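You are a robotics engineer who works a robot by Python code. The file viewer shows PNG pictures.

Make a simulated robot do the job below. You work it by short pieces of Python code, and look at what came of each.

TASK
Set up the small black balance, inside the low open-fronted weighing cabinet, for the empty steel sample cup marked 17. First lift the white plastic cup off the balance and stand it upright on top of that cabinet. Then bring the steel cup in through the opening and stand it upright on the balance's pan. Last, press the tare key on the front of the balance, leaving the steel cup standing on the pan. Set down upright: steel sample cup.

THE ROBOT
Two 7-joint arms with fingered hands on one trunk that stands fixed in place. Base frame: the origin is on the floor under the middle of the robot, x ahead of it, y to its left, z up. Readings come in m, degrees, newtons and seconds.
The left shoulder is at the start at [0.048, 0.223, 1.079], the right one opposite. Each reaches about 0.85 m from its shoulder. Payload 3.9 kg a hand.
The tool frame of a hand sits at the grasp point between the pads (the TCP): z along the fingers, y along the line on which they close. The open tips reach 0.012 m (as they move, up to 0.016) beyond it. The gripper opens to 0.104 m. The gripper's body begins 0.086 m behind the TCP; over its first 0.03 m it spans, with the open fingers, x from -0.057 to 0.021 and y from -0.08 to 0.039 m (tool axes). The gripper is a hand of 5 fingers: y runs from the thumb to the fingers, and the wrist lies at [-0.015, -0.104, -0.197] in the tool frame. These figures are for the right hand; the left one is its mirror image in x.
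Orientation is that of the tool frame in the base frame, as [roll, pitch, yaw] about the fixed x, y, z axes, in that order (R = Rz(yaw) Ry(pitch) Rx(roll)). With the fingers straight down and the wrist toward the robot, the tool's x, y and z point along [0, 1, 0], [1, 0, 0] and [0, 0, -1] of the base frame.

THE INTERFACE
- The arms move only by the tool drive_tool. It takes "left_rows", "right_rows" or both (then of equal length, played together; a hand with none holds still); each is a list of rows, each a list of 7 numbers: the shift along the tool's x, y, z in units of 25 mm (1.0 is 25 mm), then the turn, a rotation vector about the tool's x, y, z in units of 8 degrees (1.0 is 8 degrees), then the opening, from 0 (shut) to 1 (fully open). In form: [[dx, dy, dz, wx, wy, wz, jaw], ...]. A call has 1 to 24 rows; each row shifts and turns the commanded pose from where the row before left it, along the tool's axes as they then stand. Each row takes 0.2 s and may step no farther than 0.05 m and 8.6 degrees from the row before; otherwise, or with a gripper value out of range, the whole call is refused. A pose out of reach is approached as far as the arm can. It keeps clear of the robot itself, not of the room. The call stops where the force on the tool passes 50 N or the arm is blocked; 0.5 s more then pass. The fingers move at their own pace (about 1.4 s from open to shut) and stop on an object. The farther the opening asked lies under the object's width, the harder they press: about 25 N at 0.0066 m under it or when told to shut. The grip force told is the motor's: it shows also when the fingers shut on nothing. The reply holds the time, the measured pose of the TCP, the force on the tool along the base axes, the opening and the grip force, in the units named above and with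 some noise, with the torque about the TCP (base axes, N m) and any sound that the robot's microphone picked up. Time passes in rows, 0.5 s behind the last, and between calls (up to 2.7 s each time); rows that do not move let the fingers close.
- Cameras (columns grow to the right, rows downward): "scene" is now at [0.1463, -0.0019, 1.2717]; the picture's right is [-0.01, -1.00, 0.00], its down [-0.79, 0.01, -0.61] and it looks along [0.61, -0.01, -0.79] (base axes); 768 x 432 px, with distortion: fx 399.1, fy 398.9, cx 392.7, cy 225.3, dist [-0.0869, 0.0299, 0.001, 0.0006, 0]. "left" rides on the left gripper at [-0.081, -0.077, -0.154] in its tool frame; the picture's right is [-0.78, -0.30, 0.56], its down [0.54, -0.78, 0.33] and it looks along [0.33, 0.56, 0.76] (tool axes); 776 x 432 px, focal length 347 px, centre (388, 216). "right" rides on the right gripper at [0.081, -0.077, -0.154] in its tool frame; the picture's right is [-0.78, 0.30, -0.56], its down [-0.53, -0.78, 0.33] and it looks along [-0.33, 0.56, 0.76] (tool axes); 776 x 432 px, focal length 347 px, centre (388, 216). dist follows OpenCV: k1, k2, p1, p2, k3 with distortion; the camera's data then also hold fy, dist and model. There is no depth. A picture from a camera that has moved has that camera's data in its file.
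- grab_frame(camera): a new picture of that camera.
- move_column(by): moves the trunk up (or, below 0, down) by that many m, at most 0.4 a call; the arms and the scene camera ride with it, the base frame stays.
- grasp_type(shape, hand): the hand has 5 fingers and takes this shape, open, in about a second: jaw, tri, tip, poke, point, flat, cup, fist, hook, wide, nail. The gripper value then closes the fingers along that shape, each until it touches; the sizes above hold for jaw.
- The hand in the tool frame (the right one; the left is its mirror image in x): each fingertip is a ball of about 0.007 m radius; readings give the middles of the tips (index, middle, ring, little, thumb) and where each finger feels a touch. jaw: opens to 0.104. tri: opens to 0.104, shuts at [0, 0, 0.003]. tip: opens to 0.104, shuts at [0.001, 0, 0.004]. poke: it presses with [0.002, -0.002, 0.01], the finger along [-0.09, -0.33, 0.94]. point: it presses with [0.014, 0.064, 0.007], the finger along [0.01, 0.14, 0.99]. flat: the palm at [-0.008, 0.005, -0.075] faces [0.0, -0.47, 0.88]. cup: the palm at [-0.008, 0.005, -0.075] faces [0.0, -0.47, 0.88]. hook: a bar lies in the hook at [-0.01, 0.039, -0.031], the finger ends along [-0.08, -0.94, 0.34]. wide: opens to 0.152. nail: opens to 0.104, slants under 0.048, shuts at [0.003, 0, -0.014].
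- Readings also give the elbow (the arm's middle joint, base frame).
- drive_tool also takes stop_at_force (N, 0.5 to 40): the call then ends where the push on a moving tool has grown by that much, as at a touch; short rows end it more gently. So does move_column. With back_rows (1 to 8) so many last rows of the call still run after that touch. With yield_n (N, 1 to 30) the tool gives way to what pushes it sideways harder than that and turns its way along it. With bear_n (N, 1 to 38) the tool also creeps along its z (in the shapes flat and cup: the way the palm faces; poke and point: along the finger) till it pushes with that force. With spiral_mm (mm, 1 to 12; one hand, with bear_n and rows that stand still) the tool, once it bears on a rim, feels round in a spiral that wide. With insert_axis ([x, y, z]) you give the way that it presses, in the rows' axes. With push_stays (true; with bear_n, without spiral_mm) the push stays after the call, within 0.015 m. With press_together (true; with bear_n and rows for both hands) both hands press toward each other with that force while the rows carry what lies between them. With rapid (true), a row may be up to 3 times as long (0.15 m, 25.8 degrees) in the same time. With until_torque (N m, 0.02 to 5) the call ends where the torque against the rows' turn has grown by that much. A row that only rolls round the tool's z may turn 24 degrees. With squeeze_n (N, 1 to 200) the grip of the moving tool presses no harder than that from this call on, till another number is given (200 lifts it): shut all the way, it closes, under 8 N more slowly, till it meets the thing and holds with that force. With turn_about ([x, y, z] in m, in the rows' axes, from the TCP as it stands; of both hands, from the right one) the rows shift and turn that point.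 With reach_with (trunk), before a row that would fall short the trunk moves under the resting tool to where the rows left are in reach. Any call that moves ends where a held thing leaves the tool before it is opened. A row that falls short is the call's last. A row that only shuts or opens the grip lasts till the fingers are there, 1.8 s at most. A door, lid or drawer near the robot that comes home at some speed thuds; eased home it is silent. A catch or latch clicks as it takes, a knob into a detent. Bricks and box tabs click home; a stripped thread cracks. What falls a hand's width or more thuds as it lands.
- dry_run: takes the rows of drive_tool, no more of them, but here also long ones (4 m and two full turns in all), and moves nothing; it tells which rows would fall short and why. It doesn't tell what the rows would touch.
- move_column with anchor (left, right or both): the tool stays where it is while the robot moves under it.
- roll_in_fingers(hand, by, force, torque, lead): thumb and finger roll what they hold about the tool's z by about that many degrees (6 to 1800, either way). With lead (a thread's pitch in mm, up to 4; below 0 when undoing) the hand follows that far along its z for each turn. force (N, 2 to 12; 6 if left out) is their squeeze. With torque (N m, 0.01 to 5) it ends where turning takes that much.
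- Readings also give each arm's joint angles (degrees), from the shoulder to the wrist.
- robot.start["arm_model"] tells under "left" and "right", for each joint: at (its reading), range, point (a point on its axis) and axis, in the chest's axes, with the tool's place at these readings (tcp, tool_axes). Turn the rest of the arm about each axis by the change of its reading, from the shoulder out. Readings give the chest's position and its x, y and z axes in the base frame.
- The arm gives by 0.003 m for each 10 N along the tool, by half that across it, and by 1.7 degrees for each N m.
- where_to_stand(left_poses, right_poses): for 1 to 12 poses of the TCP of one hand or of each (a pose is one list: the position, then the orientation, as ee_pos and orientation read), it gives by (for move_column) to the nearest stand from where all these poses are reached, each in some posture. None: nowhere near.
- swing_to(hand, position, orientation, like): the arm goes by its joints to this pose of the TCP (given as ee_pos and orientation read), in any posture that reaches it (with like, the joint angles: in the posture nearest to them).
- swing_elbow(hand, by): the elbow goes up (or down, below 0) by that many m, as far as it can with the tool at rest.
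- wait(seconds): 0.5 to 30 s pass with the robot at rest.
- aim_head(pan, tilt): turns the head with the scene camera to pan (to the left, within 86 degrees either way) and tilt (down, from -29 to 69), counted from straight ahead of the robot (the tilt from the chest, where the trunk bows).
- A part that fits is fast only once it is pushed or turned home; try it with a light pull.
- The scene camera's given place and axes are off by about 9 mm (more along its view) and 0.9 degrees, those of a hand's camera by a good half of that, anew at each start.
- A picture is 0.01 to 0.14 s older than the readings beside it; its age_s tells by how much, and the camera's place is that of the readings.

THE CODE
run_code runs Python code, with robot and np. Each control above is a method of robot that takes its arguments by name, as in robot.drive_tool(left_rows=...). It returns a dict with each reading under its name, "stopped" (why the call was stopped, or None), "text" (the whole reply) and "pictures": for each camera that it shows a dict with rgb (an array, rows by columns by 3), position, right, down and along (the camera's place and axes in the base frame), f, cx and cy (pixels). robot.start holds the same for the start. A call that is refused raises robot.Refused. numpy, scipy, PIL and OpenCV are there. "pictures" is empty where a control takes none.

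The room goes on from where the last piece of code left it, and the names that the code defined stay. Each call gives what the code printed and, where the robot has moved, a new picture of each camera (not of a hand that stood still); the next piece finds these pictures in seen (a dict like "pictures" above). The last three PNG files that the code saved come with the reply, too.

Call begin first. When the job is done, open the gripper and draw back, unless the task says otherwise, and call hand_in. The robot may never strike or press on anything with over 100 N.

Request:
begin()

```text
The code runs in /workdir/runs/start0.
time_s: 0.0
left_ee_pos: [0.5619, 0.175, 1.1831]
left_orientation: [-179.9, 0.0, 90.1]
left_contact_force: [0.2, 0.3, -0.6]
left_ft_torque: [-0.02, 0.01, -0.01]
left_width: 0.1035
left_gripper_force: 0.0
left_shape: jaw
left_fingertips: [[-0.0059, 0.0584, 0.003], [0.0108, 0.0594, 0.0039], [0.0283, 0.0599, 0.0002], [0.0431, 0.0567, -0.0192], [-0.0004, -0.0592, 0.0016]]
left_joint angles: [108.7, 25.2, -45.9, 79.7, 58.4, -114.4, 38.1]
left_elbow: [0.3426, 0.3506, 1.1498]
right_ee_pos: [0.3531, -0.2572, 1.2256]
right_orientation: [-179.9, 0.0, 90.0]
right_contact_force: [0.7, 0.1, -0.1]
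right_ft_torque: [0.02, 0.04, 0.04]
right_width: 0.1041
right_gripper_force: 0.0
right_shape: jaw
right_fingertips: [[0.0061, 0.0579, 0.003], [-0.0108, 0.0588, 0.0037], [-0.028, 0.0591, 0.0], [-0.0436, 0.0569, -0.019], [0.0002, -0.0585, 0.0012]]
right_joint angles: [139.0, 56.1, -66.1, 108.4, -78.1, 115.2, -124.5]
right_elbow: [0.1873, -0.4855, 1.2156]
trunk travel left (down, up): [-0.2, 0.191]
chest position: [0.0095, -0.0, 1.0838]
chest axes: [[0.9911, 0.0001, -0.1328], [0.0, 1.0, 0.0006], [0.1328, -0.0006, 0.9911]]
head pan, tilt: [-0.7, 45.0]
at 0 s; pictures: scene, right, left
```

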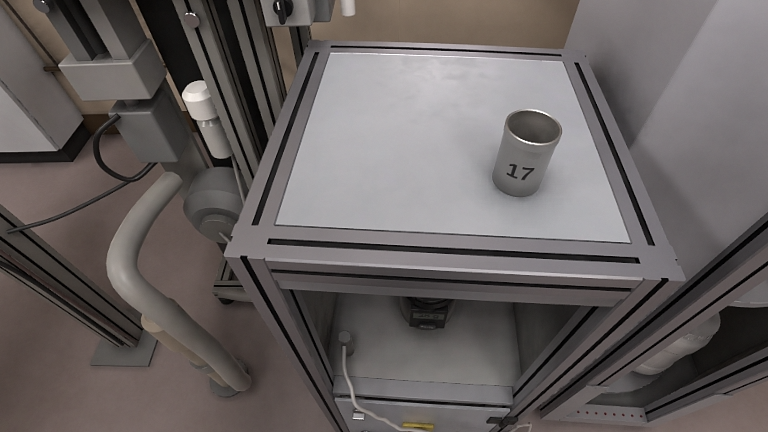

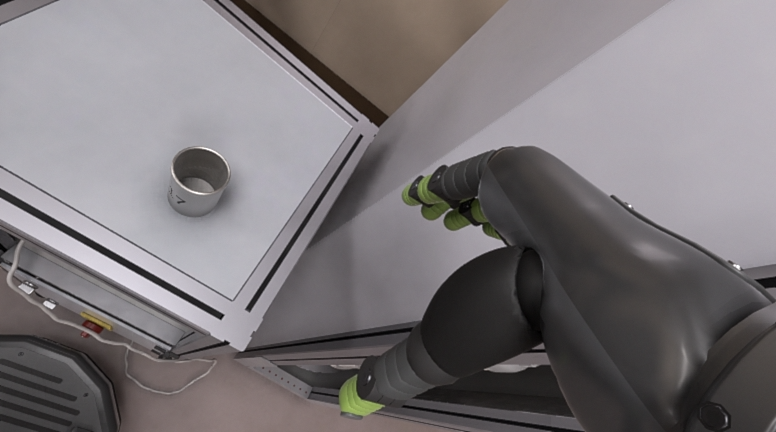

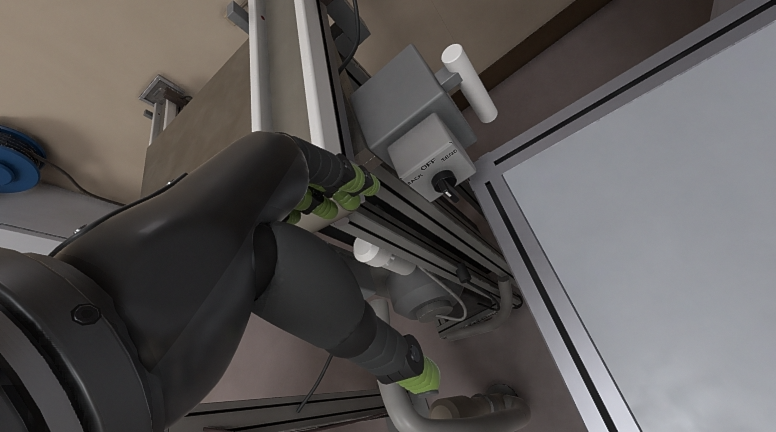

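```python
import pprint
s=robot.start
for k,v in s.items():
    if k=='pictures':
        for c,p in v.items():
            print(c,{kk:(vv if kk!='rgb' else vv.shape) for kk,vv in p.items()})
    elif k!='text': print(k,v)
from PIL import Image
im=Image.fromarray(s['pictures']['scene']['rgb']).resize((1536,864),Image.LANCZOS); im.save('a.png')
```

```text
stopped None
time_s 0.0
left_ee_pos [0.5619, 0.175, 1.1831]
left_orientation [-179.9, 0.0, 90.1]
left_contact_force [0.2, 0.3, -0.6]
left_ft_torque [-0.02, 0.01, -0.01]
left_width 0.1035
left_gripper_force 0.0
left_shape jaw
left_fingertips [[-0.0059, 0.0584, 0.003], [0.0108, 0.0594, 0.0039], [0.0283, 0.0599, 0.0002], [0.0431, 0.0567, -0.0192], [-0.0004, -0.0592, 0.0016]]
left_joint angles [108.7, 25.2, -45.9, 79.7, 58.4, -114.4, 38.1]
left_elbow [0.3426, 0.3506, 1.1498]
right_ee_pos [0.3531, -0.2572, 1.2256]
right_orientation [-179.9, 0.0, 90.0]
right_contact_force [0.7, 0.1, -0.1]
right_ft_torque [0.02, 0.04, 0.04]
right_width 0.1041
right_gripper_force 0.0
right_shape jaw
right_fingertips [[0.0061, 0.0579, 0.003], [-0.0108, 0.0588, 0.0037], [-0.028, 0.0591, 0.0], [-0.0436, 0.0569, -0.019], [0.0002, -0.0585, 0.0012]]
right_joint angles [139.0, 56.1, -66.1, 108.4, -78.1, 115.2, -124.5]
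right_elbow [0.1873, -0.4855, 1.2156]
trunk travel left (down, up) [-0.2, 0.191]
chest position [0.0095, -0.0, 1.0838]
chest axes [[0.9911, 0.0001, -0.1328], [0.0, 1.0, 0.0006], [0.1328, -0.0006, 0.9911]]
head pan, tilt [-0.7, 45.0]
scene {'position': array([ 0.1463, -0.0019,  1.2717]), 'right': array([-1.130e-02, -9.999e-01,  9.000e-04]), 'down': array([-0.7948,  0.0085, -0.6069]), 'along': array([ 0.6068, -0.0076, -0.7948]), 'f': 399.1, 'cx': 392.7, 'cy': 225.3, 'fy': 398.9, 'dist': array([-0.0869,  0.0299,  0.001 ,  0.0006,  0.    ]), 'model': 'radial', 'age_s': 0.113, 'rgb': (432, 768, 3)}
right {'position': array([ 0.2763, -0.1751,  1.3802]), 'right': array([ 0.296 , -0.7767,  0.5561]), 'down': array([-0.778 , -0.5338, -0.3313]), 'along': array([ 0.5541, -0.3346, -0.7623]), 'f': 347.0, 'cx': 388.0, 'cy': 216.0, 'age_s': 0.123, 'rgb': (432, 776, 3)}
left {'position': array([0.4865, 0.0947, 1.3367]), 'right': array([-0.2963, -0.7759, -0.557 ]), 'down': array([-0.778 ,  0.5344, -0.3304]), 'along': array([ 0.5539,  0.3354, -0.7619]), 'f': 347.0, 'cx': 388.0, 'cy': 216.0, 'age_s': 0.105, 'rgb': (432, 776, 3)}
arm_model {'left': {'at': [108.65, 25.23, -45.88, 79.66, 58.4, -114.4, 38.14], 'range': [[-66.0, 170.0], [-23.0, 147.0], [-147.0, 147.0], [2.0, 144.0], [-164.0, 164.0], [-115.0, 115.0], [-172.0, 172.0]], 'point': [[0.0383, 0.1542, 0.0004], [0.0383, 0.2237, 0.0003], [0.1225, 0.2657, 0.0289], [0.3203, 0.3504, 0.1106], [0.3581, 0.3068, 0.1908], [0.4031, 0.1913, 0.3548], [0.4417, 0.1912, 0.3157]], 'axis': [[-0.0001, -1.0, 0.0006], [-0.3212, 0.0006, 0.947], [-0.8567, -0.4264, -0.2903], [0.5116, -0.6301, -0.5842], [-0.2189, 0.5619, -0.7977], [-0.4396, -0.7867, -0.4335], [-0.7029, 0.0008, 0.7113]], 'slides': [False, False, False, False, False, False, False], 'tcp': [0.5329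, 0.1761, 0.1733], 'tool_axes': [[0.0004, 1.0, -0.0008], [0.9911, -0.0003, 0.1333], [0.1333, -0.0008, -0.9911]]}, 'right': {'at': [138.96, 56.05, -66.06, 108.36, -78.13, 115.21, -124.47], 'range': [[-66.0, 170.0], [-23.0, 147.0], [-147.0, 147.0], [2.0, 144.0], [-164.0, 164.0], [-115.0, 115.0], [-172.0, 172.0]], 'point': [[0.0383, -0.1528, 0.0006], [0.0383, -0.2224, 0.0006], [0.0742, -0.3039, 0.0421], [0.162, -0.4838, 0.1557], [0.1764, -0.4241, 0.2331], [0.1899, -0.2707, 0.3694], [0.2286, -0.2708, 0.3302]], 'axis': [[-0.0001, -1.0, 0.0006], [0.7552, -0.0005, -0.6555], [0.3659, -0.8293, 0.4223], [-0.9109, -0.2263, 0.345], [0.0656, 0.7461, 0.6626], [-0.5861, 0.5662, -0.5796], [0.7028, -0.0008, -0.7114]], 'slides': [False, False, False, False, False, False, False], 'tcp': [0.3197, -0.2559, 0.1878], 'tool_axes': [[0.0008, 1.0, -0.0004], [0.9911, -0.0007, 0.1331], [0.1331, -0.0005, -0.9911]]}}
at 0 s; pictures: a.png
```

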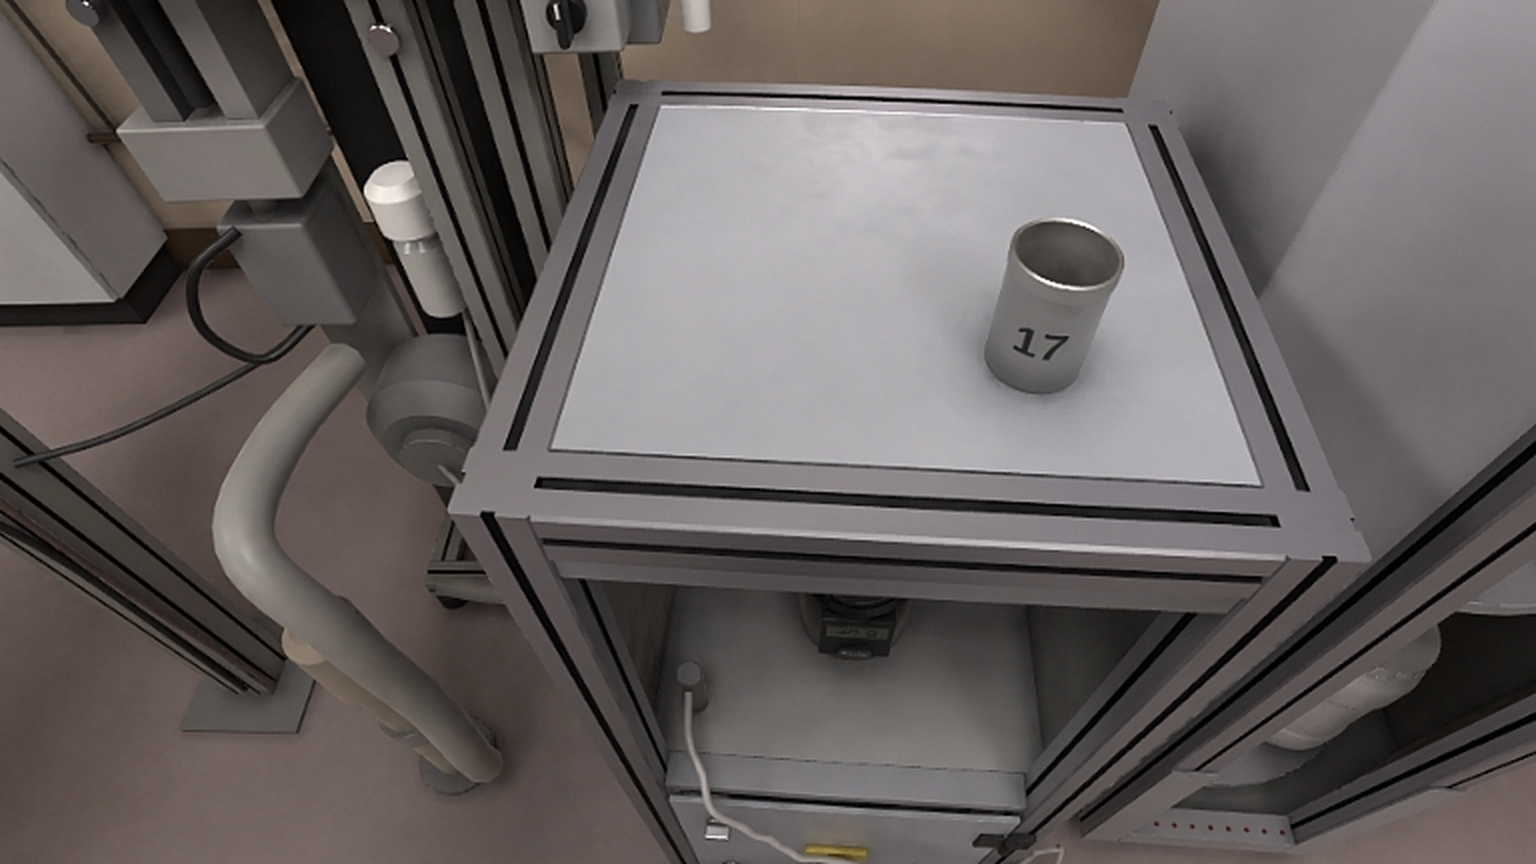

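```python
import cv2
from scipy.spatial.transform import Rotation as Rot
np.set_printoptions(precision=4,suppress=True,linewidth=150)
def ray(p,u,v):
    if 'dist' in p:
        K=np.array([[p['f'],0,p['cx']],[0,p.get('fy',p['f']),p['cy']],[0,0,1]])
        x,y=cv2.undistortPoints(np.array([[[u,v]]],float),K,np.array(p['dist']))[0,0]
    else:
        x,y=(u-p['cx'])/p['f'],(v-p['cy'])/p['f']
    d=np.array(p['right'])*x+np.array(p['down'])*y+np.array(p['along'])
    return np.array(p['position']),d/np.linalg.norm(d)
def tri(*obs):
    A=np.zeros((3,3));b=np.zeros(3);rs=[]
    for p,u,v in obs:
        o,d=ray(p,u,v);M=np.eye(3)-np.outer(d,d);A+=M;b+=M@o;rs.append((o,M))
    X=np.linalg.solve(A,b)
    return X,[round(float(np.linalg.norm(M@(X-o))),4) for o,M in rs]
def onz(p,u,v,z):
    o,d=ray(p,u,v);return o+d*(z-o[2])/d[2]
def onx(p,u,v,x):
    o,d=ray(p,u,v);return o+d*(x-o[0])/d[0]
def proj(p,X):
    X=np.atleast_2d(X)-np.array(p['position'])
    c=np.stack([X@np.array(p['right']),X@np.array(p['down']),X@np.array(p['along'])],1)
    if 'dist' in p:
        K=np.array([[p['f'],0,p['cx']],[0,p.get('fy',p['f']),p['cy']],[0,0,1]])
        return cv2.projectPoints(c,np.zeros(3),np.zeros(3),K,np.array(p['dist']))[0][:,0]
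    return np.stack([c[:,0]/c[:,2]*p['f']+p['cx'],c[:,1]/c[:,2]*p['f']+p['cy']],1)
def crop(p,box,name,scale=4,gain=1.0):
    a=np.clip(p['rgb'].astype(float)*gain,0,255).astype(np.uint8)
    im=Image.fromarray(a).crop(box);im=im.resize((im.width*scale,im.height*scale),Image.BICUBIC);im.save(name)
P0=robot.start['pictures']
S,Rr,L=P0['scene'],P0['right'],P0['left']
print('plate front right',tri((S,630,243),(Rr,233,299)))
print('plate back right',tri((S,563.5,61.5),(Rr,352,126)))
print('plate back left',tri((S,330,53),(L,502,174)))
print('outer front right',tri((S,685,280),(Rr,241,351)))
print('cup rim',tri((S,533,127),(Rr,200,169)))
crop(Rr,(100,80,420,380),'a.png',3)
crop(S,(300,260,560,432),'b.png',5,1.6)
```

```text
plate front right (array([ 0.3579, -0.2226,  0.9733]), [0.0077, 0.0077])
plate back right (array([ 0.6601, -0.242 ,  0.9835]), [0.0077, 0.0077])
plate back left (array([0.7218, 0.0946, 0.9533]), [0.0071, 0.0071])
outer front right (array([ 0.3151, -0.2555,  0.9767]), [0.0075, 0.0075])
cup rim (array([ 0.4345, -0.1277,  1.0465]), [0.0063, 0.0063])
at 0 s; pictures: a.png, b.png
```

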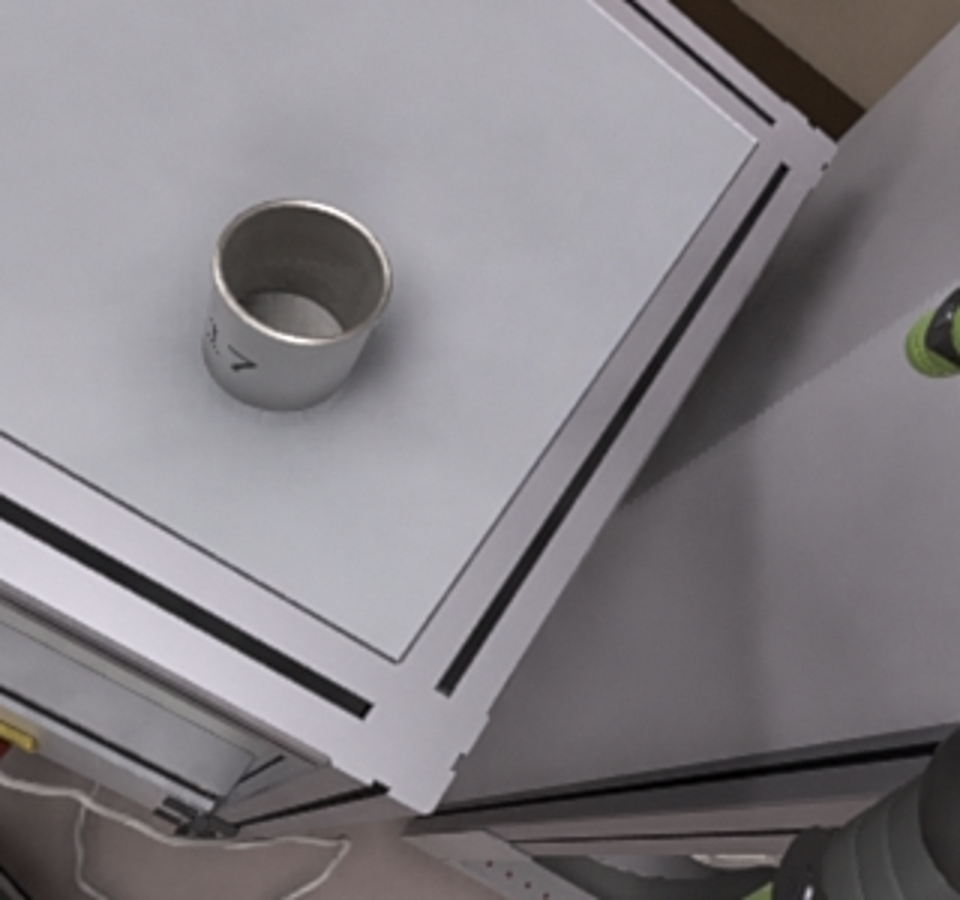

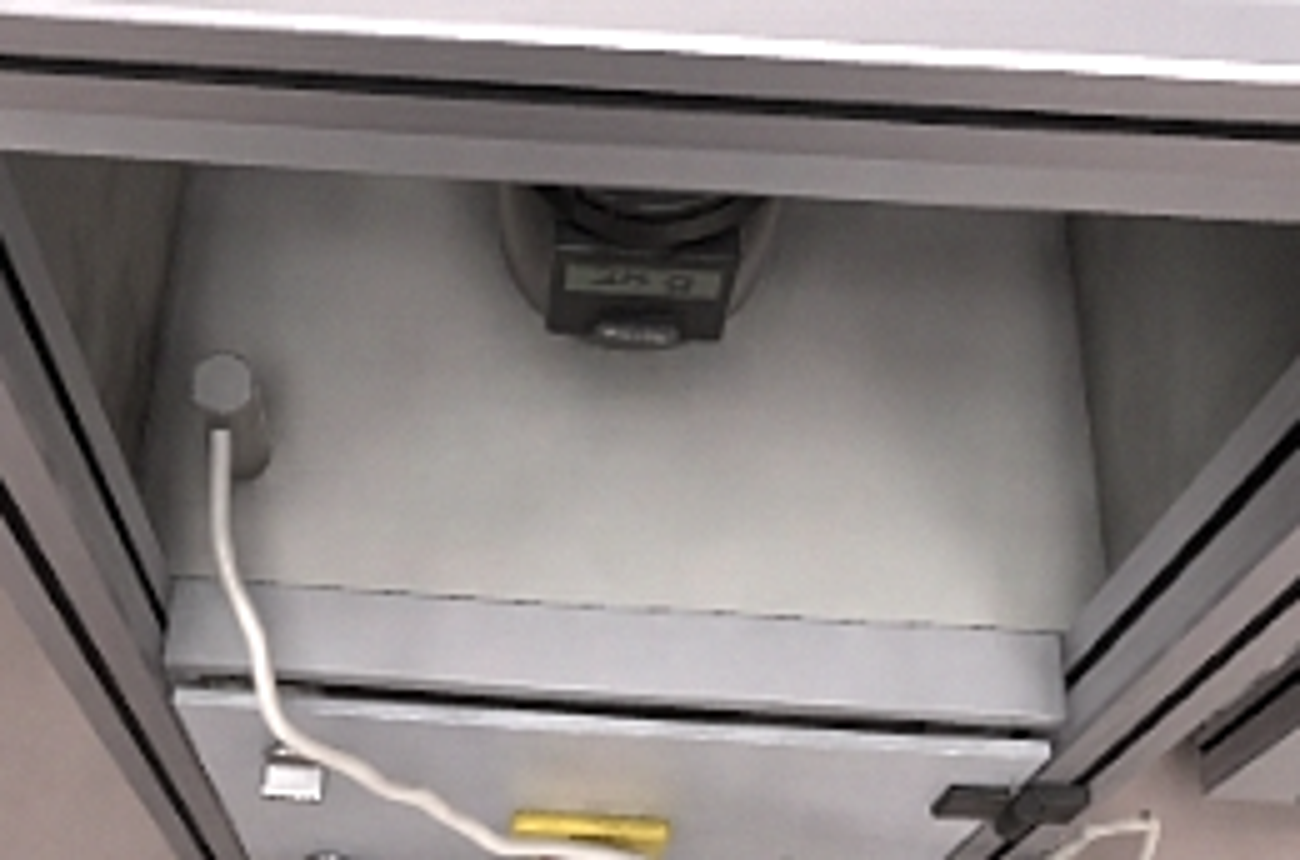

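```python
V={}
def look(pan,tilt,name):
    r=robot.aim_head(pan=pan,tilt=tilt)
    p=r['pictures'].get('scene') or robot.grab_frame(camera='scene')['pictures']['scene']
    V[name]=p
    return p
a=look(-50,45,'r45');b=look(50,45,'l45');c=look(0,68,'d68')
Image.fromarray(a['rgb']).save('a.png');Image.fromarray(b['rgb']).save('b.png')
```

```text
at 5 s; pictures: scene, a.png, b.png
```

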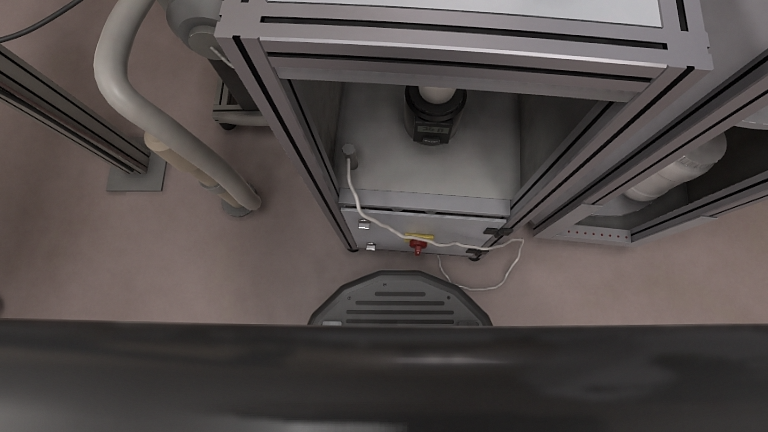

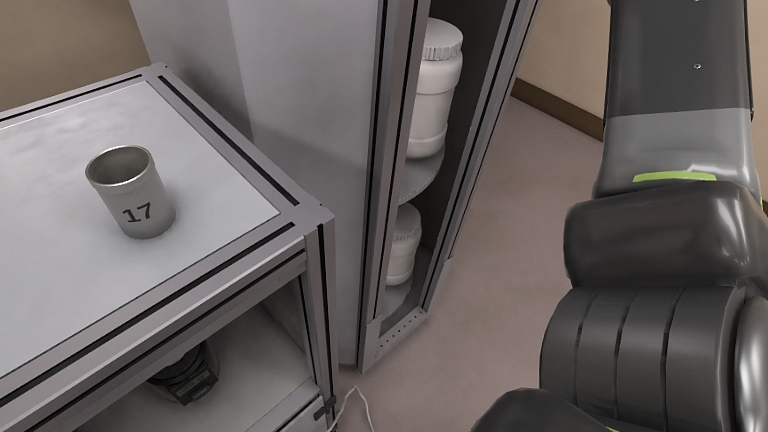

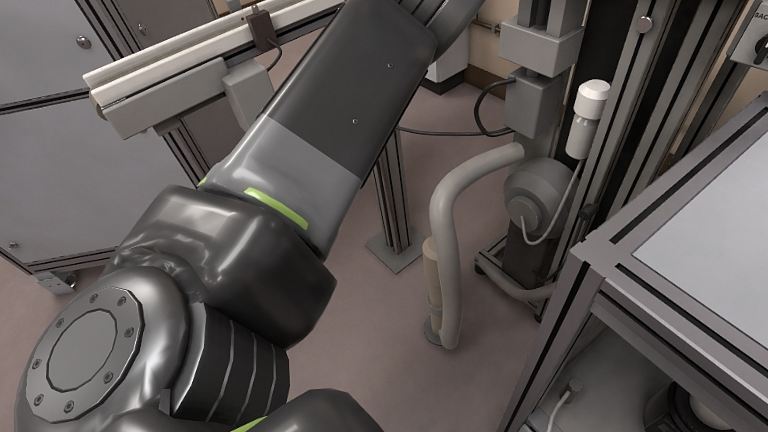

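```python
for n in V: print(n,V[n]['position'],V[n]['along'])
print('tall post foot',onz(V['r45'],358,372,0.0),onz(V['d68'],533,236,0),onz(V['r45'],428,316,0),onz(V['d68'],632,246,0))
print('hose foot',onz(V['l45'],442,335,0),onz(V['d68'],238,205,0))
print('cab feet',onz(V['d68'],352,250,0),onz(V['d68'],476,258,0))
for uv in [(226,255),(685,280),(309,41),(584,51),(275,224),(630,243),(330,53),(563.5,61.5)]:
    print(uv,onz(S,*uv,0.975))
for uv in [(241,351),(378,131),(233,299),(352,126)]:
    print(uv,onz(Rr,*uv,0.975))
AM=robot.start['arm_model']
def fk_chest(side,q):
    m=AM[side];R=np.eye(3);t=np.zeros(3);pts=[];axs=[]
    for i in range(7):
        p=np.array(m['point'][i]);a=np.array(m['axis'][i]);a=a/np.linalg.norm(a)
        pts.append(R@p+t);axs.append(R@a)
        Ri=Rot.from_rotvec(a*np.radians(q[i]-m['at'][i])).as_matrix()
        t=R@(p-Ri@p)+t;R=R@Ri
    return R@np.array(m['tcp'])+t,R@np.array(m['tool_axes']).T,np.array(pts),np.array(axs)
def fk(side,q,st):
    C=np.array(st['chest axes']).T;c=np.array(st['chest position'])
    p,R,pts,axs=fk_chest(side,q)
    return C@p+c,C@R,pts@C.T+c,axs@C.T
for side in ['left','right']:
    print(fk(side,robot.start[side+'_joint angles'],robot.start))
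print(fk_chest('right',[0,0,0,0,0,0,0]))
```

```text
r45 [ 0.1142 -0.0701  1.2759] [ 0.3563 -0.5413 -0.7616]
l45 [0.1143 0.0684 1.276 ] [ 0.3569  0.5419 -0.7609]
d68 [ 0.1136 -0.0008  1.2448] [ 0.2466  0.0007 -0.9691]
tall post foot [ 0.3936 -0.4282  0.    ] [ 0.3949 -0.4527  0.    ] [ 0.3478 -0.7437  0.    ] [ 0.3611 -0.7811 -0.    ]
hose foot [0.5174 0.4872 0.    ] [0.4999 0.5118 0.    ]
cab feet [0.3495 0.1292 0.    ] [ 0.3236 -0.2635  0.    ]
(226, 255) [0.3409 0.1454 0.975 ]
(685, 280) [ 0.3098 -0.2611  0.975 ]
(309, 41) [0.7217 0.1167 0.975 ]
(584, 51) [ 0.6948 -0.2913  0.975 ]
(275, 224) [0.3756 0.1065 0.975 ]
(630, 243) [ 0.3499 -0.2252  0.975 ]
(330, 53) [0.6853 0.0818 0.975 ]
(563.5, 61.5) [ 0.664 -0.251  0.975]
(241, 351) [ 0.3216 -0.2518  0.975 ]
(378, 131) [ 0.7042 -0.2806  0.975 ]
(233, 299) [ 0.364 -0.218  0.975]
(352, 126) [ 0.6766 -0.2389  0.975 ]
(array([0.5605, 0.1757, 1.1853]), array([[ 0.0018,  1.    ,  0.0017],
       [ 1.    , -0.0017,  0.0009],
       [ 0.0009,  0.0017, -1.    ]]), array([[0.0475, 0.1542, 1.0792],
       [0.0475, 0.2237, 1.0791],
       [0.1348, 0.2656, 1.0964],
       [0.3416, 0.3502, 1.1514],
       [0.3896, 0.3065, 1.2258],
       [0.4557, 0.1907, 1.3823],
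       [0.4888, 0.1906, 1.3385]]), array([[-0.    , -1.    ,  0.    ],
       [-0.1934, -0.    ,  0.9811],
       [-0.8877, -0.4258, -0.175 ],
       [ 0.4296, -0.6296, -0.6473],
       [-0.3215,  0.5632, -0.7612],
       [-0.4935, -0.7857, -0.3729],
       [-0.6031,  0.0003,  0.7976]]))
(array([ 0.3511, -0.2562,  1.2272]), array([[ 0.0005,  1.    ,  0.0003],
       [ 1.    , -0.0004, -0.0003],
       [-0.0003,  0.0003, -1.    ]]), array([[ 0.0475, -0.1528,  1.0792],
       [ 0.0475, -0.2224,  1.0792],
       [ 0.0886, -0.304 ,  1.1155],
       [ 0.1905, -0.484 ,  1.2163],
       [ 0.215 , -0.4244,  1.2911],
       [ 0.2466, -0.271 ,  1.4244],
       [ 0.2797, -0.2711,  1.3804]]), array([[-0.    , -1.    ,  0.    ],
       [ 0.6619, -0.    , -0.7495],
       [ 0.4179, -0.83  ,  0.3693],
       [-0.8572, -0.226 ,  0.4626],
       [ 0.1533,  0.7458,  0.6482],
       [-0.6578,  0.5665, -0.4963],
       [ 0.6021, -0.0005, -0.7984]]))
(array([ 0.0044, -0.2078, -0.8498]), array([[ 0.0002,  0.7994, -0.6008],
       [ 1.    , -0.0005, -0.0003],
       [-0.0006, -0.6008, -0.7994]]), array([[ 0.0383, -0.1528,  0.0006],
       [ 0.0383, -0.2224,  0.0007],
       [ 0.0385, -0.2225, -0.0976],
       [ 0.0588, -0.2225, -0.3268],
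       [ 0.039 , -0.2227, -0.4236],
       [ 0.0393, -0.2227, -0.6293],
       [ 0.0395, -0.2228, -0.6844]]), array([[-0.0001, -1.    ,  0.0006],
       [-1.    ,  0.0001, -0.0014],
       [ 0.0015, -0.0006, -1.    ],
       [-0.0001, -1.    ,  0.0005],
       [ 0.0015, -0.0005, -1.    ],
       [-0.0002, -1.    ,  0.0006],
       [ 0.0014, -0.0006, -1.    ]]))
at 5 s; pictures: none, as the robot has not moved
```

```python
ST={}
def upd(r):
    global ST
    ST.update({k:v for k,v in r.items() if k not in('pictures',)})
    return r
upd(robot.start)
def pose(side):
    return np.array(ST[side+'_ee_pos']),Rot.from_euler('xyz',ST[side+'_orientation'],degrees=True).as_matrix()
def rpy(R): return Rot.from_matrix(R).as_euler('xyz',degrees=True)
def mkrows(p0,R0,wps,jaw,step=0.02,astep=6.0):
    rows=[];p=np.array(p0,float);R=R0
    for p1,R1 in wps:
        p1=np.array(p1,float)
        if R1 is None: R1=R
        rv=Rot.from_matrix(R.T@R1).as_rotvec()
        n=max(1,int(np.ceil(max(np.linalg.norm(p1-p)/step,np.degrees(np.linalg.norm(rv))/astep))))
        d=(p1-p)/n
        for i in range(n):
            rows.append(list(R.T@d/0.025)+list(np.degrees(rv)/n/8)+[jaw])
            R=R@Rot.from_rotvec(rv/n).as_matrix()
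        p=p1
    return [[float(x) for x in r] for r in rows]
def show(side):
    print(side,'pos',ST[side+'_ee_pos'],'rpy',ST[side+'_orientation'],'F',ST[side+'_contact_force'],'w',ST[side+'_width'],'gf',ST[side+'_gripper_force'],'q',ST[side+'_joint angles'],'elbow',ST[side+'_elbow'],'stopped',ST.get('stopped'))
JAW={'left':1.0,'right':1.0}
def go(side,wps,jaw=None,step=0.02,astep=6.0,dry=False,**kw):
    if jaw is None: jaw=JAW[side]
    p,R=pose(side)
    rows=mkrows(p,R,wps,jaw,step,astep)
    if dry:
        r=robot.dry_run(**{side+'_rows':rows});print(r['text']);return r
    JAW[side]=jaw
    for i in range(0,len(rows),24):
        r=upd(robot.drive_tool(**{side+'_rows':rows[i:i+24]},**kw))
        if r['stopped']: break
    show(side)
    return r
print('hose top bend',tri((V['l45'],441,205),(S,119,262)))
print('hose end',tri((V['l45'],516,152),(S,171,180)))
print('switch',tri((L,445,182),(S,282,8)))
print('white lamp',tri((L,364,250),(V['l45'],594,88),(S,195,90)))
r=go('left',[((0.33,0.27,1.24),None)],dry=True)
print({k:v for k,v in r.items() if k!='text'})
```

```text
hose top bend (array([0.4534, 0.4103, 0.7673]), [0.0099, 0.0099])
hose end (array([0.7123, 0.4485, 0.6939]), [0.0019, 0.0019])
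switch (array([0.7032, 0.1476, 1.0324]), [0.0049, 0.0049])
white lamp (array([0.8101, 0.3715, 0.8428]), [0.0101, 0.008, 0.0048])
every row is in reach
left fingertips at the last pose, as now bent (base frame): [[0.388, 0.264, 1.237], [0.389, 0.281, 1.236], [0.39, 0.298, 1.24], [0.387, 0.313, 1.259], [0.271, 0.27, 1.238]]
{'stopped': None, 'every row is in reach': '', 'left fingertips at the last pose, as now bent (base frame)': [[0.388, 0.264, 1.237], [0.389, 0.281, 1.236], [0.39, 0.298, 1.24], [0.387, 0.313, 1.259], [0.271, 0.27, 1.238]], 'pictures': {}}
at 5 s; pictures: scene
```

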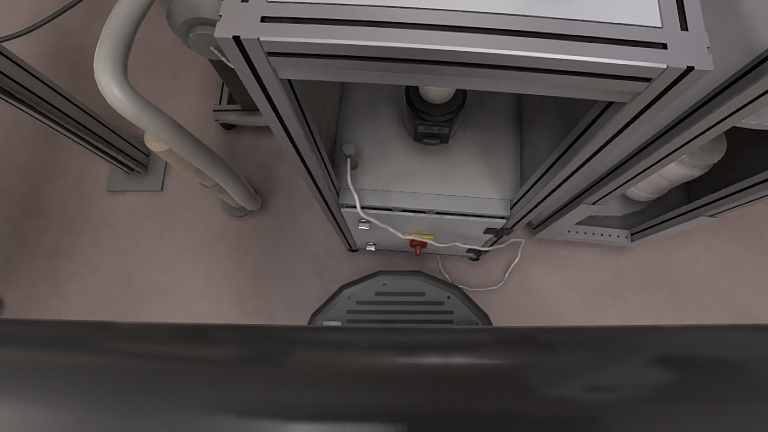

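```python
r=go('left',[((0.35,0.27,1.24),None)])
V['L1']=r['pictures'].get('left')
r=go('right',[((0.42,-0.12,1.24),None)])
V['R1']=r['pictures'].get('right')
print(r['text'])
robot.aim_head(pan=0,tilt=45)
```

```text
left pos [0.3485, 0.2713, 1.2415] rpy [-179.9, 0.0, 90.1] F [0.1, -0.3, -0.5] w 0.1037 gf 0.1 q [143.1, 56.9, -69.2, 105.0, 102.8, -115.5, 51.8] elbow [0.1773, 0.4852, 1.2206] stopped None
right pos [0.4186, -0.12, 1.2413] rpy [-179.9, 0.0, 90.0] F [0.5, -0.2, 0.0] w 0.1041 gf 0.0 q [145.4, 33.6, -81.9, 94.6, -79.6, 103.2, -117.1] elbow [0.2385, -0.3893, 1.2915] stopped None
time_s: 11.7
left_ee_pos: [0.3486, 0.2722, 1.2415]
left_orientation: [-179.9, 0.0, 90.1]
left_contact_force: [0.4, -0.2, -0.3]
left_ft_torque: [-0.01, 0.01, 0.03]
left_width: 0.1037
left_gripper_force: 0.0
left_shape: jaw
left_fingertips: [[-0.0059, 0.0584, 0.003], [0.0108, 0.0594, 0.0039], [0.0283, 0.0599, 0.0002], [0.0431, 0.0567, -0.0192], [-0.0004, -0.0592, 0.0016]]
left_joint angles: [143.1, 56.9, -69.2, 105.0, 102.8, -115.6, 51.8]
left_elbow: [0.1773, 0.4852, 1.2206]
right_ee_pos: [0.4186, -0.12, 1.2413]
right_orientation: [-179.9, 0.0, 90.0]
right_contact_force: [0.5, -0.2, 0.0]
right_ft_torque: [-0.01, 0.0, 0.01]
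right_width: 0.1041
right_gripper_force: 0.0
right_shape: jaw
right_fingertips: [[0.0061, 0.0579, 0.003], [-0.0108, 0.0588, 0.0037], [-0.028, 0.0591, 0.0], [-0.0436, 0.0569, -0.019], [0.0002, -0.0585, 0.0012]]
right_joint angles: [145.4, 33.6, -81.9, 94.6, -79.6, 103.2, -117.1]
right_elbow: [0.2385, -0.3893, 1.2915]
right joints allow a turn about the tool's z of: [80.0, -60.0]
trunk travel left (down, up): [-0.2, 0.191]
chest position: [0.0077, 0.0003, 1.0837]
chest axes: [[0.9912, -0.0001, -0.1322], [0.0, 1.0, -0.0007], [0.1322, 0.0007, 0.9912]]
head pan, tilt: [0.0, 68.1]
at 13 s; pictures: scene, right, left
```

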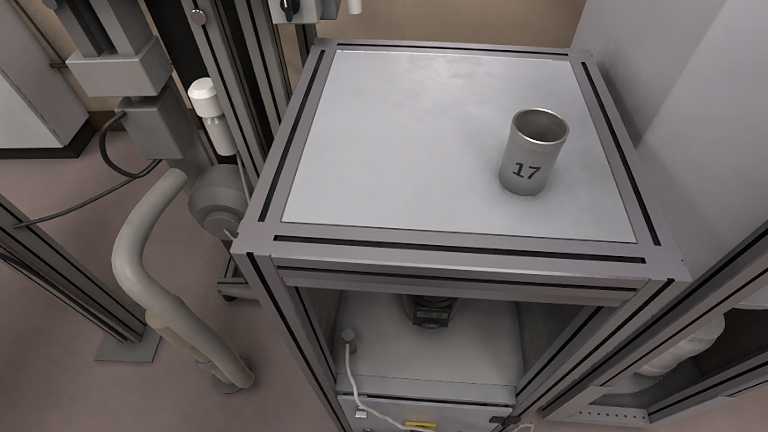

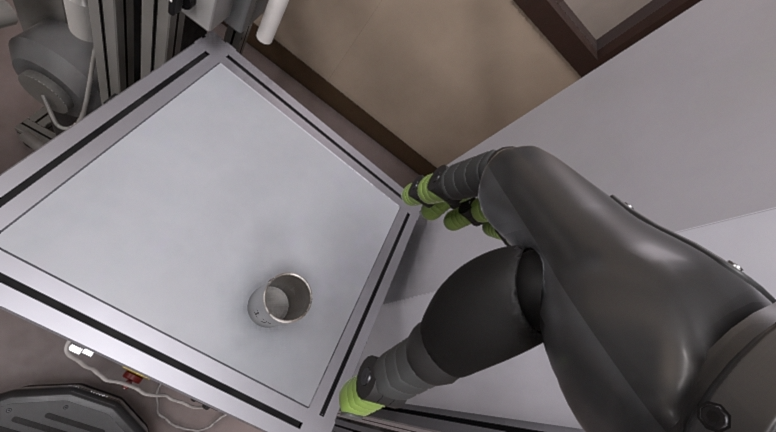

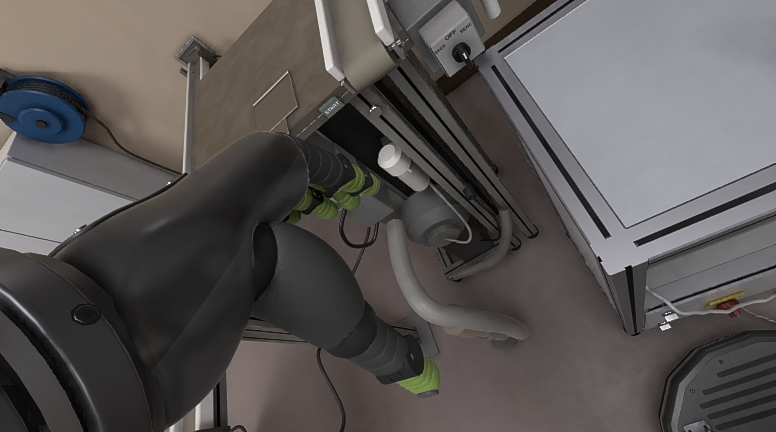

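```python
V['S1']=seen['scene']
print(tri((Rr,233,299),(V['R1'],307,404)),tri((Rr,352,126),(V['R1'],400,205)),tri((Rr,200,169),(V['R1'],288,298)))
r=upd(robot.move_column(by=-0.1,anchor='right'))
print(r['text'])
```

```text
Traceback (most recent call last):
  File "code7", line 3, in <module>
    print(tri((Rr,233,299),(V['R1'],307,404)),tri((Rr,352,126),(V['R1'],400,205)),tri((Rr,200,169),(V['R1'],288,298)))
          ~~~^^^^^^^^^^^^^^^^^^^^^^^^^^^^^^^^
  File "code2", line 16, in tri
    o,d=ray(p,u,v);M=np.eye(3)-np.outer(d,d);A+=M;b+=M@o;rs.append((o,M))
        ~~~^^^^^^^
  File "code2", line 6, in ray
    if 'dist' in p:
       ^^^^^^^^^^^
TypeError: argument of type 'NoneType' is not iterable
at 13 s; pictures: none, as the robot has not moved
```

```python
V['R1']=seen['right'];V['L1']=seen['left']
print(tri((Rr,233,299),(V['R1'],307,404)),tri((Rr,352,126),(V['R1'],400,205)),tri((Rr,200,169),(V['R1'],288,298)))
r=upd(robot.move_column(by=-0.1,anchor='right'))
print(r['text'])
```

```text
(array([ 0.3685, -0.2202,  0.954 ]), [0.0, 0.0]) (array([ 0.6912, -0.2414,  0.961 ]), [0.0007, 0.0007]) (array([ 0.4439, -0.1221,  1.0388]), [0.0003, 0.0003])
time_s: 15.2
left_ee_pos: [0.3481, 0.2715, 1.1414]
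left_orientation: [-179.8, 0.1, 90.1]
left_contact_force: [-0.1, 0.2, 0.6]
left_ft_torque: [-0.01, -0.01, 0.03]
left_width: 0.1037
left_gripper_force: 0.2
left_shape: jaw
left_fingertips: [[-0.0059, 0.0584, 0.003], [0.0108, 0.0594, 0.0039], [0.0283, 0.0599, 0.0002], [0.0431, 0.0567, -0.0192], [-0.0004, -0.0592, 0.0016]]
left_joint angles: [166.1, 58.7, -78.4, 106.6, 111.6, -115.2, 54.0]
left_elbow: [0.1852, 0.497, 1.1252]
right_ee_pos: [0.4194, -0.1189, 1.2416]
right_orientation: [-179.9, 0.0, 90.0]
right_contact_force: [0.1, -0.4, 0.4]
right_ft_torque: [-0.04, -0.01, -0.02]
right_width: 0.1041
right_gripper_force: 0.1
right_shape: jaw
right_fingertips: [[0.0061, 0.0579, 0.003], [-0.0108, 0.0588, 0.0037], [-0.028, 0.0591, 0.0], [-0.0436, 0.0569, -0.019], [0.0002, -0.0585, 0.0012]]
right_joint angles: [165.3, 24.5, -78.0, 72.4, -76.4, 115.2, -126.9]
right_elbow: [0.248, -0.3443, 1.2299]
trunk travel left (down, up): [-0.1, 0.291]
chest position: [0.0541, 0.0003, 0.9766]
chest axes: [[0.9562, -0.0002, -0.2926], [0.0, 1.0, -0.0009], [0.2926, 0.0008, 0.9562]]
head pan, tilt: [0.0, 45.1]
at 15 s; pictures: scene, left
```

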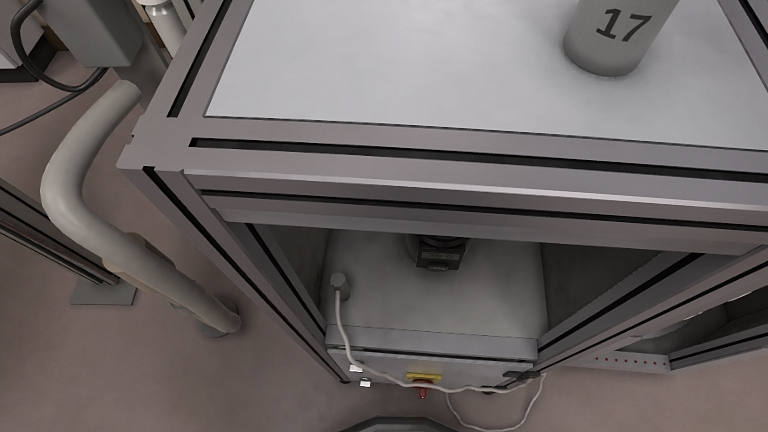

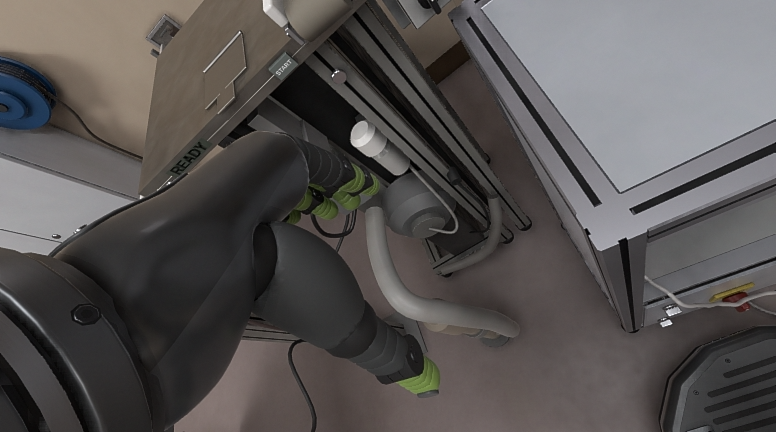

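```python
V['S2']=seen['scene'];V['L2']=seen['left']
print(V['S2']['position'],V['S2']['along'])
crop(V['S2'],(300,210,560,400),'a.png',5,1.6)
crop(V['d68'],(320,70,540,260),'b.png',5,1.6)
crop(V['L2'],(560,130,776,360),'c.png',4,1.3)
```

```text
[0.221  0.001  1.1386] [ 0.467  -0.0007 -0.8842]
at 15 s; pictures: a.png, b.png, c.png
```

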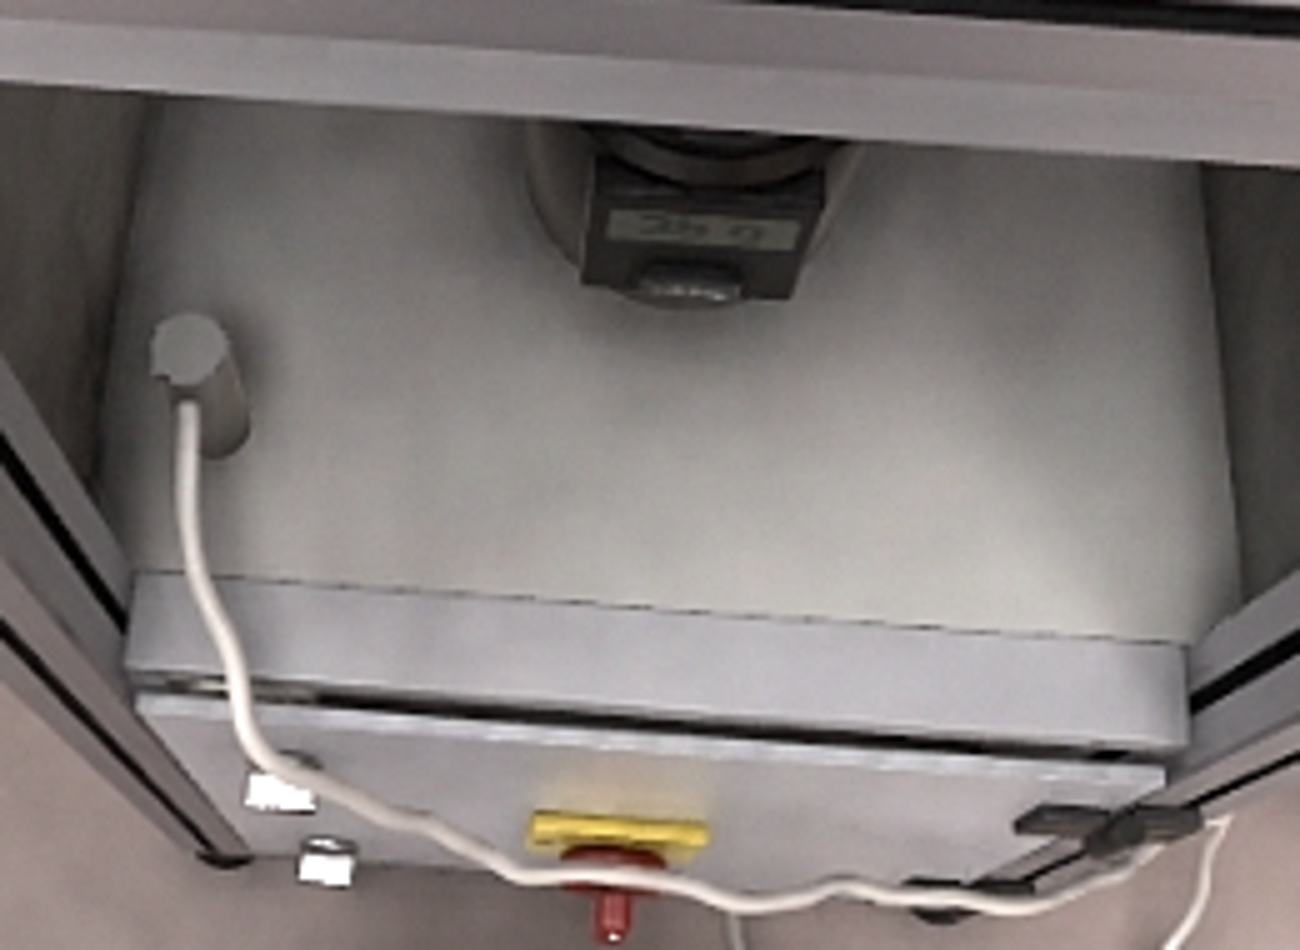

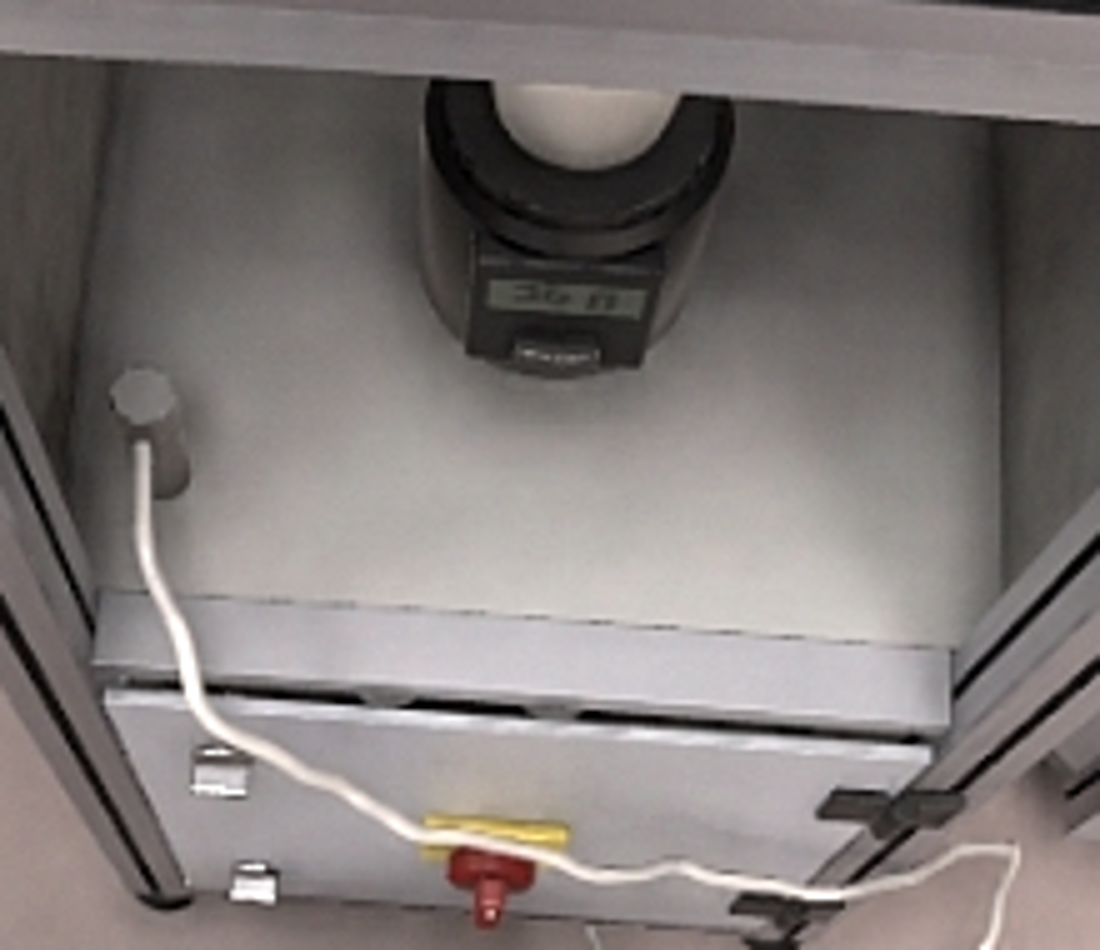

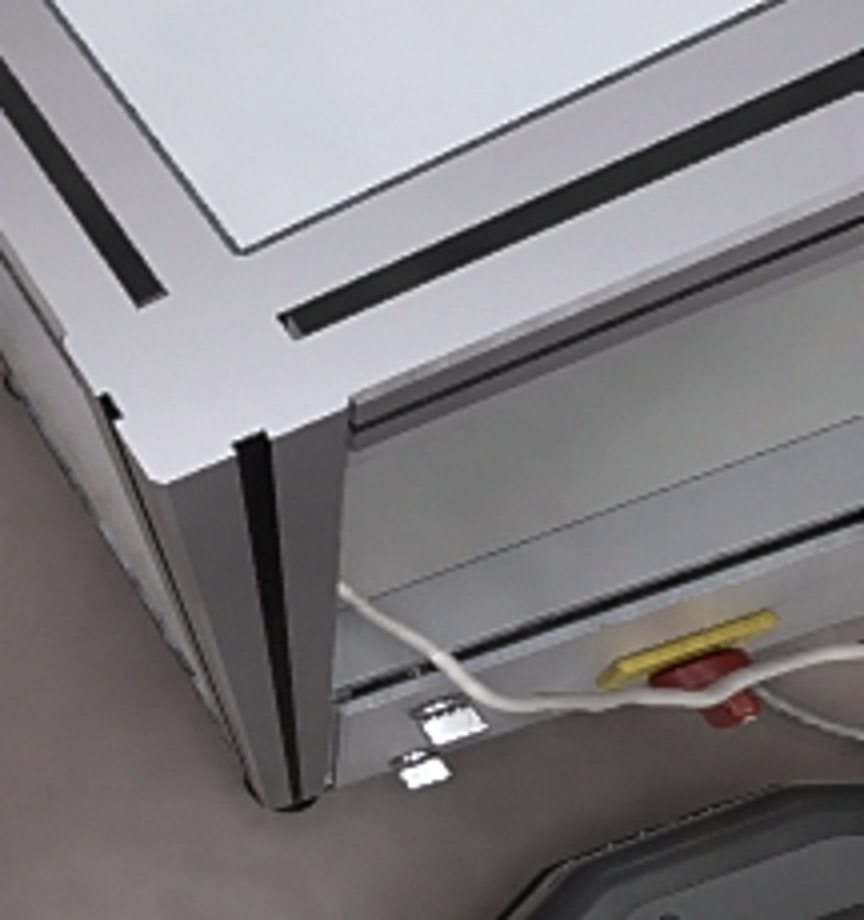

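```python
def c2(x,y):return (V['S2'],300+x/5,210+y/5)
def cd(x,y):return (V['d68'],320+x/5,70+y/5)
def c0(x,y):return (S,300+x/5,260+y/5)
def cl(x,y):return (V['L2'],560+x/4,130+y/4)
print('sill L inner',tri(c2(135,572),cd(100,592),c0(172,576)))
print('sill R inner',tri(c2(1188,646),cd(950,650),c0(1062,632)))
print('sill L outer',tri(c2(126,668),cd(94,664),c0(165,668)))
print('sill R outer',tri(c2(1188,748),cd(948,727),c0(1065,720)))
print('key',tri(c2(690,288),cd(556,356),c0(636,333)))
print('disp',tri(c2(702,230),cd(566,298),c0(641,280)))
print('panel BL',tri(c2(582,284),cd(467,353),c0(546,331)))
print('panel BR',tri(c2(790,299),cd(641,366),c0(722,340)))
print('post top',tri(c2(190,350),cd(142,396),c0(222,382)))
print('latch',tri(c2(280,792),cd(220,777),c0(292,778),cl(452,722)))
print('plate FL',tri((V['S2'],205,116),(S,275,224),cl(242,253)), tri((V['L1'],626,229),cl(242,253)))
print('outer FL',tri((V['S2'],117,167),(S,226,255),cl(160,484)))
print('beam lower L',tri((V['S2'],224,221),(V['d68'],280,78),(S,281,288)))
for z in (0.48,0.5):print(onz(*c2(135,572),z),onz(*c2(1188,646),z))
```

```text
sill L inner (array([0.3746, 0.104 , 0.5099]), [0.0009, 0.0015, 0.0014])
sill R inner (array([ 0.3502, -0.2281,  0.509 ]), [0.001, 0.0015, 0.0022])
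sill L outer (array([0.3423, 0.1041, 0.5147]), [0.002, 0.0019, 0.0037])
sill R outer (array([ 0.3197, -0.2251,  0.5055]), [0.0013, 0.0023, 0.0024])
key (array([ 0.4535, -0.072 ,  0.5532]), [0.0018, 0.0016, 0.0022])
disp (array([ 0.4534, -0.0708,  0.6001]), [0.0016, 0.002, 0.0017])
panel BL (array([ 0.4539, -0.0378,  0.5552]), [0.0019, 0.0018, 0.0022])
panel BR (array([ 0.455 , -0.1059,  0.5413]), [0.0019, 0.0019, 0.002])
post top (array([0.4178, 0.0792, 0.5953]), [0.001, 0.001, 0.0016])
latch (array([0.3402, 0.0706, 0.3304]), [0.007, 0.0063, 0.0024, 0.0039])
plate FL (array([0.3981, 0.1194, 0.9491]), [0.0028, 0.0035, 0.0011]) (array([0.3916, 0.1253, 0.9685]), [0.001, 0.001])
outer FL (array([0.3594, 0.1623, 0.9507]), [0.0037, 0.0045, 0.0019])
beam lower L (array([0.3346, 0.1042, 0.9275]), [0.0008, 0.0006, 0.0014])
[0.3827 0.1096 0.48  ] [ 0.357 -0.238  0.48 ]
[0.3778 0.1063 0.5   ] [ 0.3529 -0.2307  0.5   ]
at 15 s; pictures: none, as the robot has not moved
```

```python
r=upd(robot.move_column(by=0.1,anchor='right'));print(r['chest position'],r['chest axes'],r['stopped'])
r=upd(robot.move_column(by=0.1));print(r['chest position'],r['chest axes'],r['stopped'])
CH1=(r['chest position'],r['chest axes'])
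r=upd(robot.move_column(by=0.09));print(r['text'])
CH2=(r['chest position'],r['chest axes'])
a=look(-55,55,'r2');b=look(55,55,'l2');c=look(0,68,'d2')
Image.fromarray(a['rgb']).save('a.png');Image.fromarray(b['rgb']).save('b.png')
```

```text
[0.0087, 0.0002, 1.0831] [[0.9912, -0.0001, -0.1324], [0.0, 1.0, -0.0007], [0.1324, 0.0007, 0.9912]] None
[-0.0202, 0.001, 1.1855] [[0.9995, 0.0, -0.0329], [0.0, 1.0, -0.0008], [0.0329, 0.0008, 0.9995]] None
time_s: 21.0
left_ee_pos: [0.3497, 0.2724, 1.4293]
left_orientation: [-179.8, 0.2, 90.2]
left_contact_force: [-0.4, -0.7, 0.1]
left_ft_torque: [0.0, 0.0, -0.01]
left_width: 0.1037
left_gripper_force: 0.2
left_shape: jaw
left_fingertips: [[-0.0059, 0.0584, 0.003], [0.0108, 0.0594, 0.0039], [0.0283, 0.0599, 0.0002], [0.0431, 0.0567, -0.0192], [-0.0004, -0.0592, 0.0016]]
left_joint angles: [127.4, 54.3, -64.3, 102.1, 96.2, -115.3, 49.3]
left_elbow: [0.1657, 0.4772, 1.4046]
right_ee_pos: [0.4202, -0.1203, 1.4304]
right_orientation: [-179.7, 0.1, 90.0]
right_contact_force: [-0.3, -0.5, -0.1]
right_ft_torque: [0.0, -0.01, -0.01]
right_width: 0.1041
right_gripper_force: 0.1
right_shape: jaw
right_fingertips: [[0.0061, 0.0579, 0.003], [-0.0108, 0.0588, 0.0037], [-0.028, 0.0591, 0.0], [-0.0436, 0.0569, -0.019], [0.0002, -0.0585, 0.0012]]
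right_joint angles: [123.1, 29.1, -66.2, 89.7, -93.7, 112.1, -120.7]
right_elbow: [0.2492, -0.3636, 1.4409]
trunk travel left (down, up): [-0.39, 0.001]
chest position: [-0.0283, 0.0009, 1.2742]
chest axes: [[1.0, 0.0, -0.0012], [0.0, 1.0, -0.0008], [0.0012, 0.0008, 1.0]]
head pan, tilt: [0.0, 45.1]
at 27 s; pictures: scene, right, left, a.png, b.png
```

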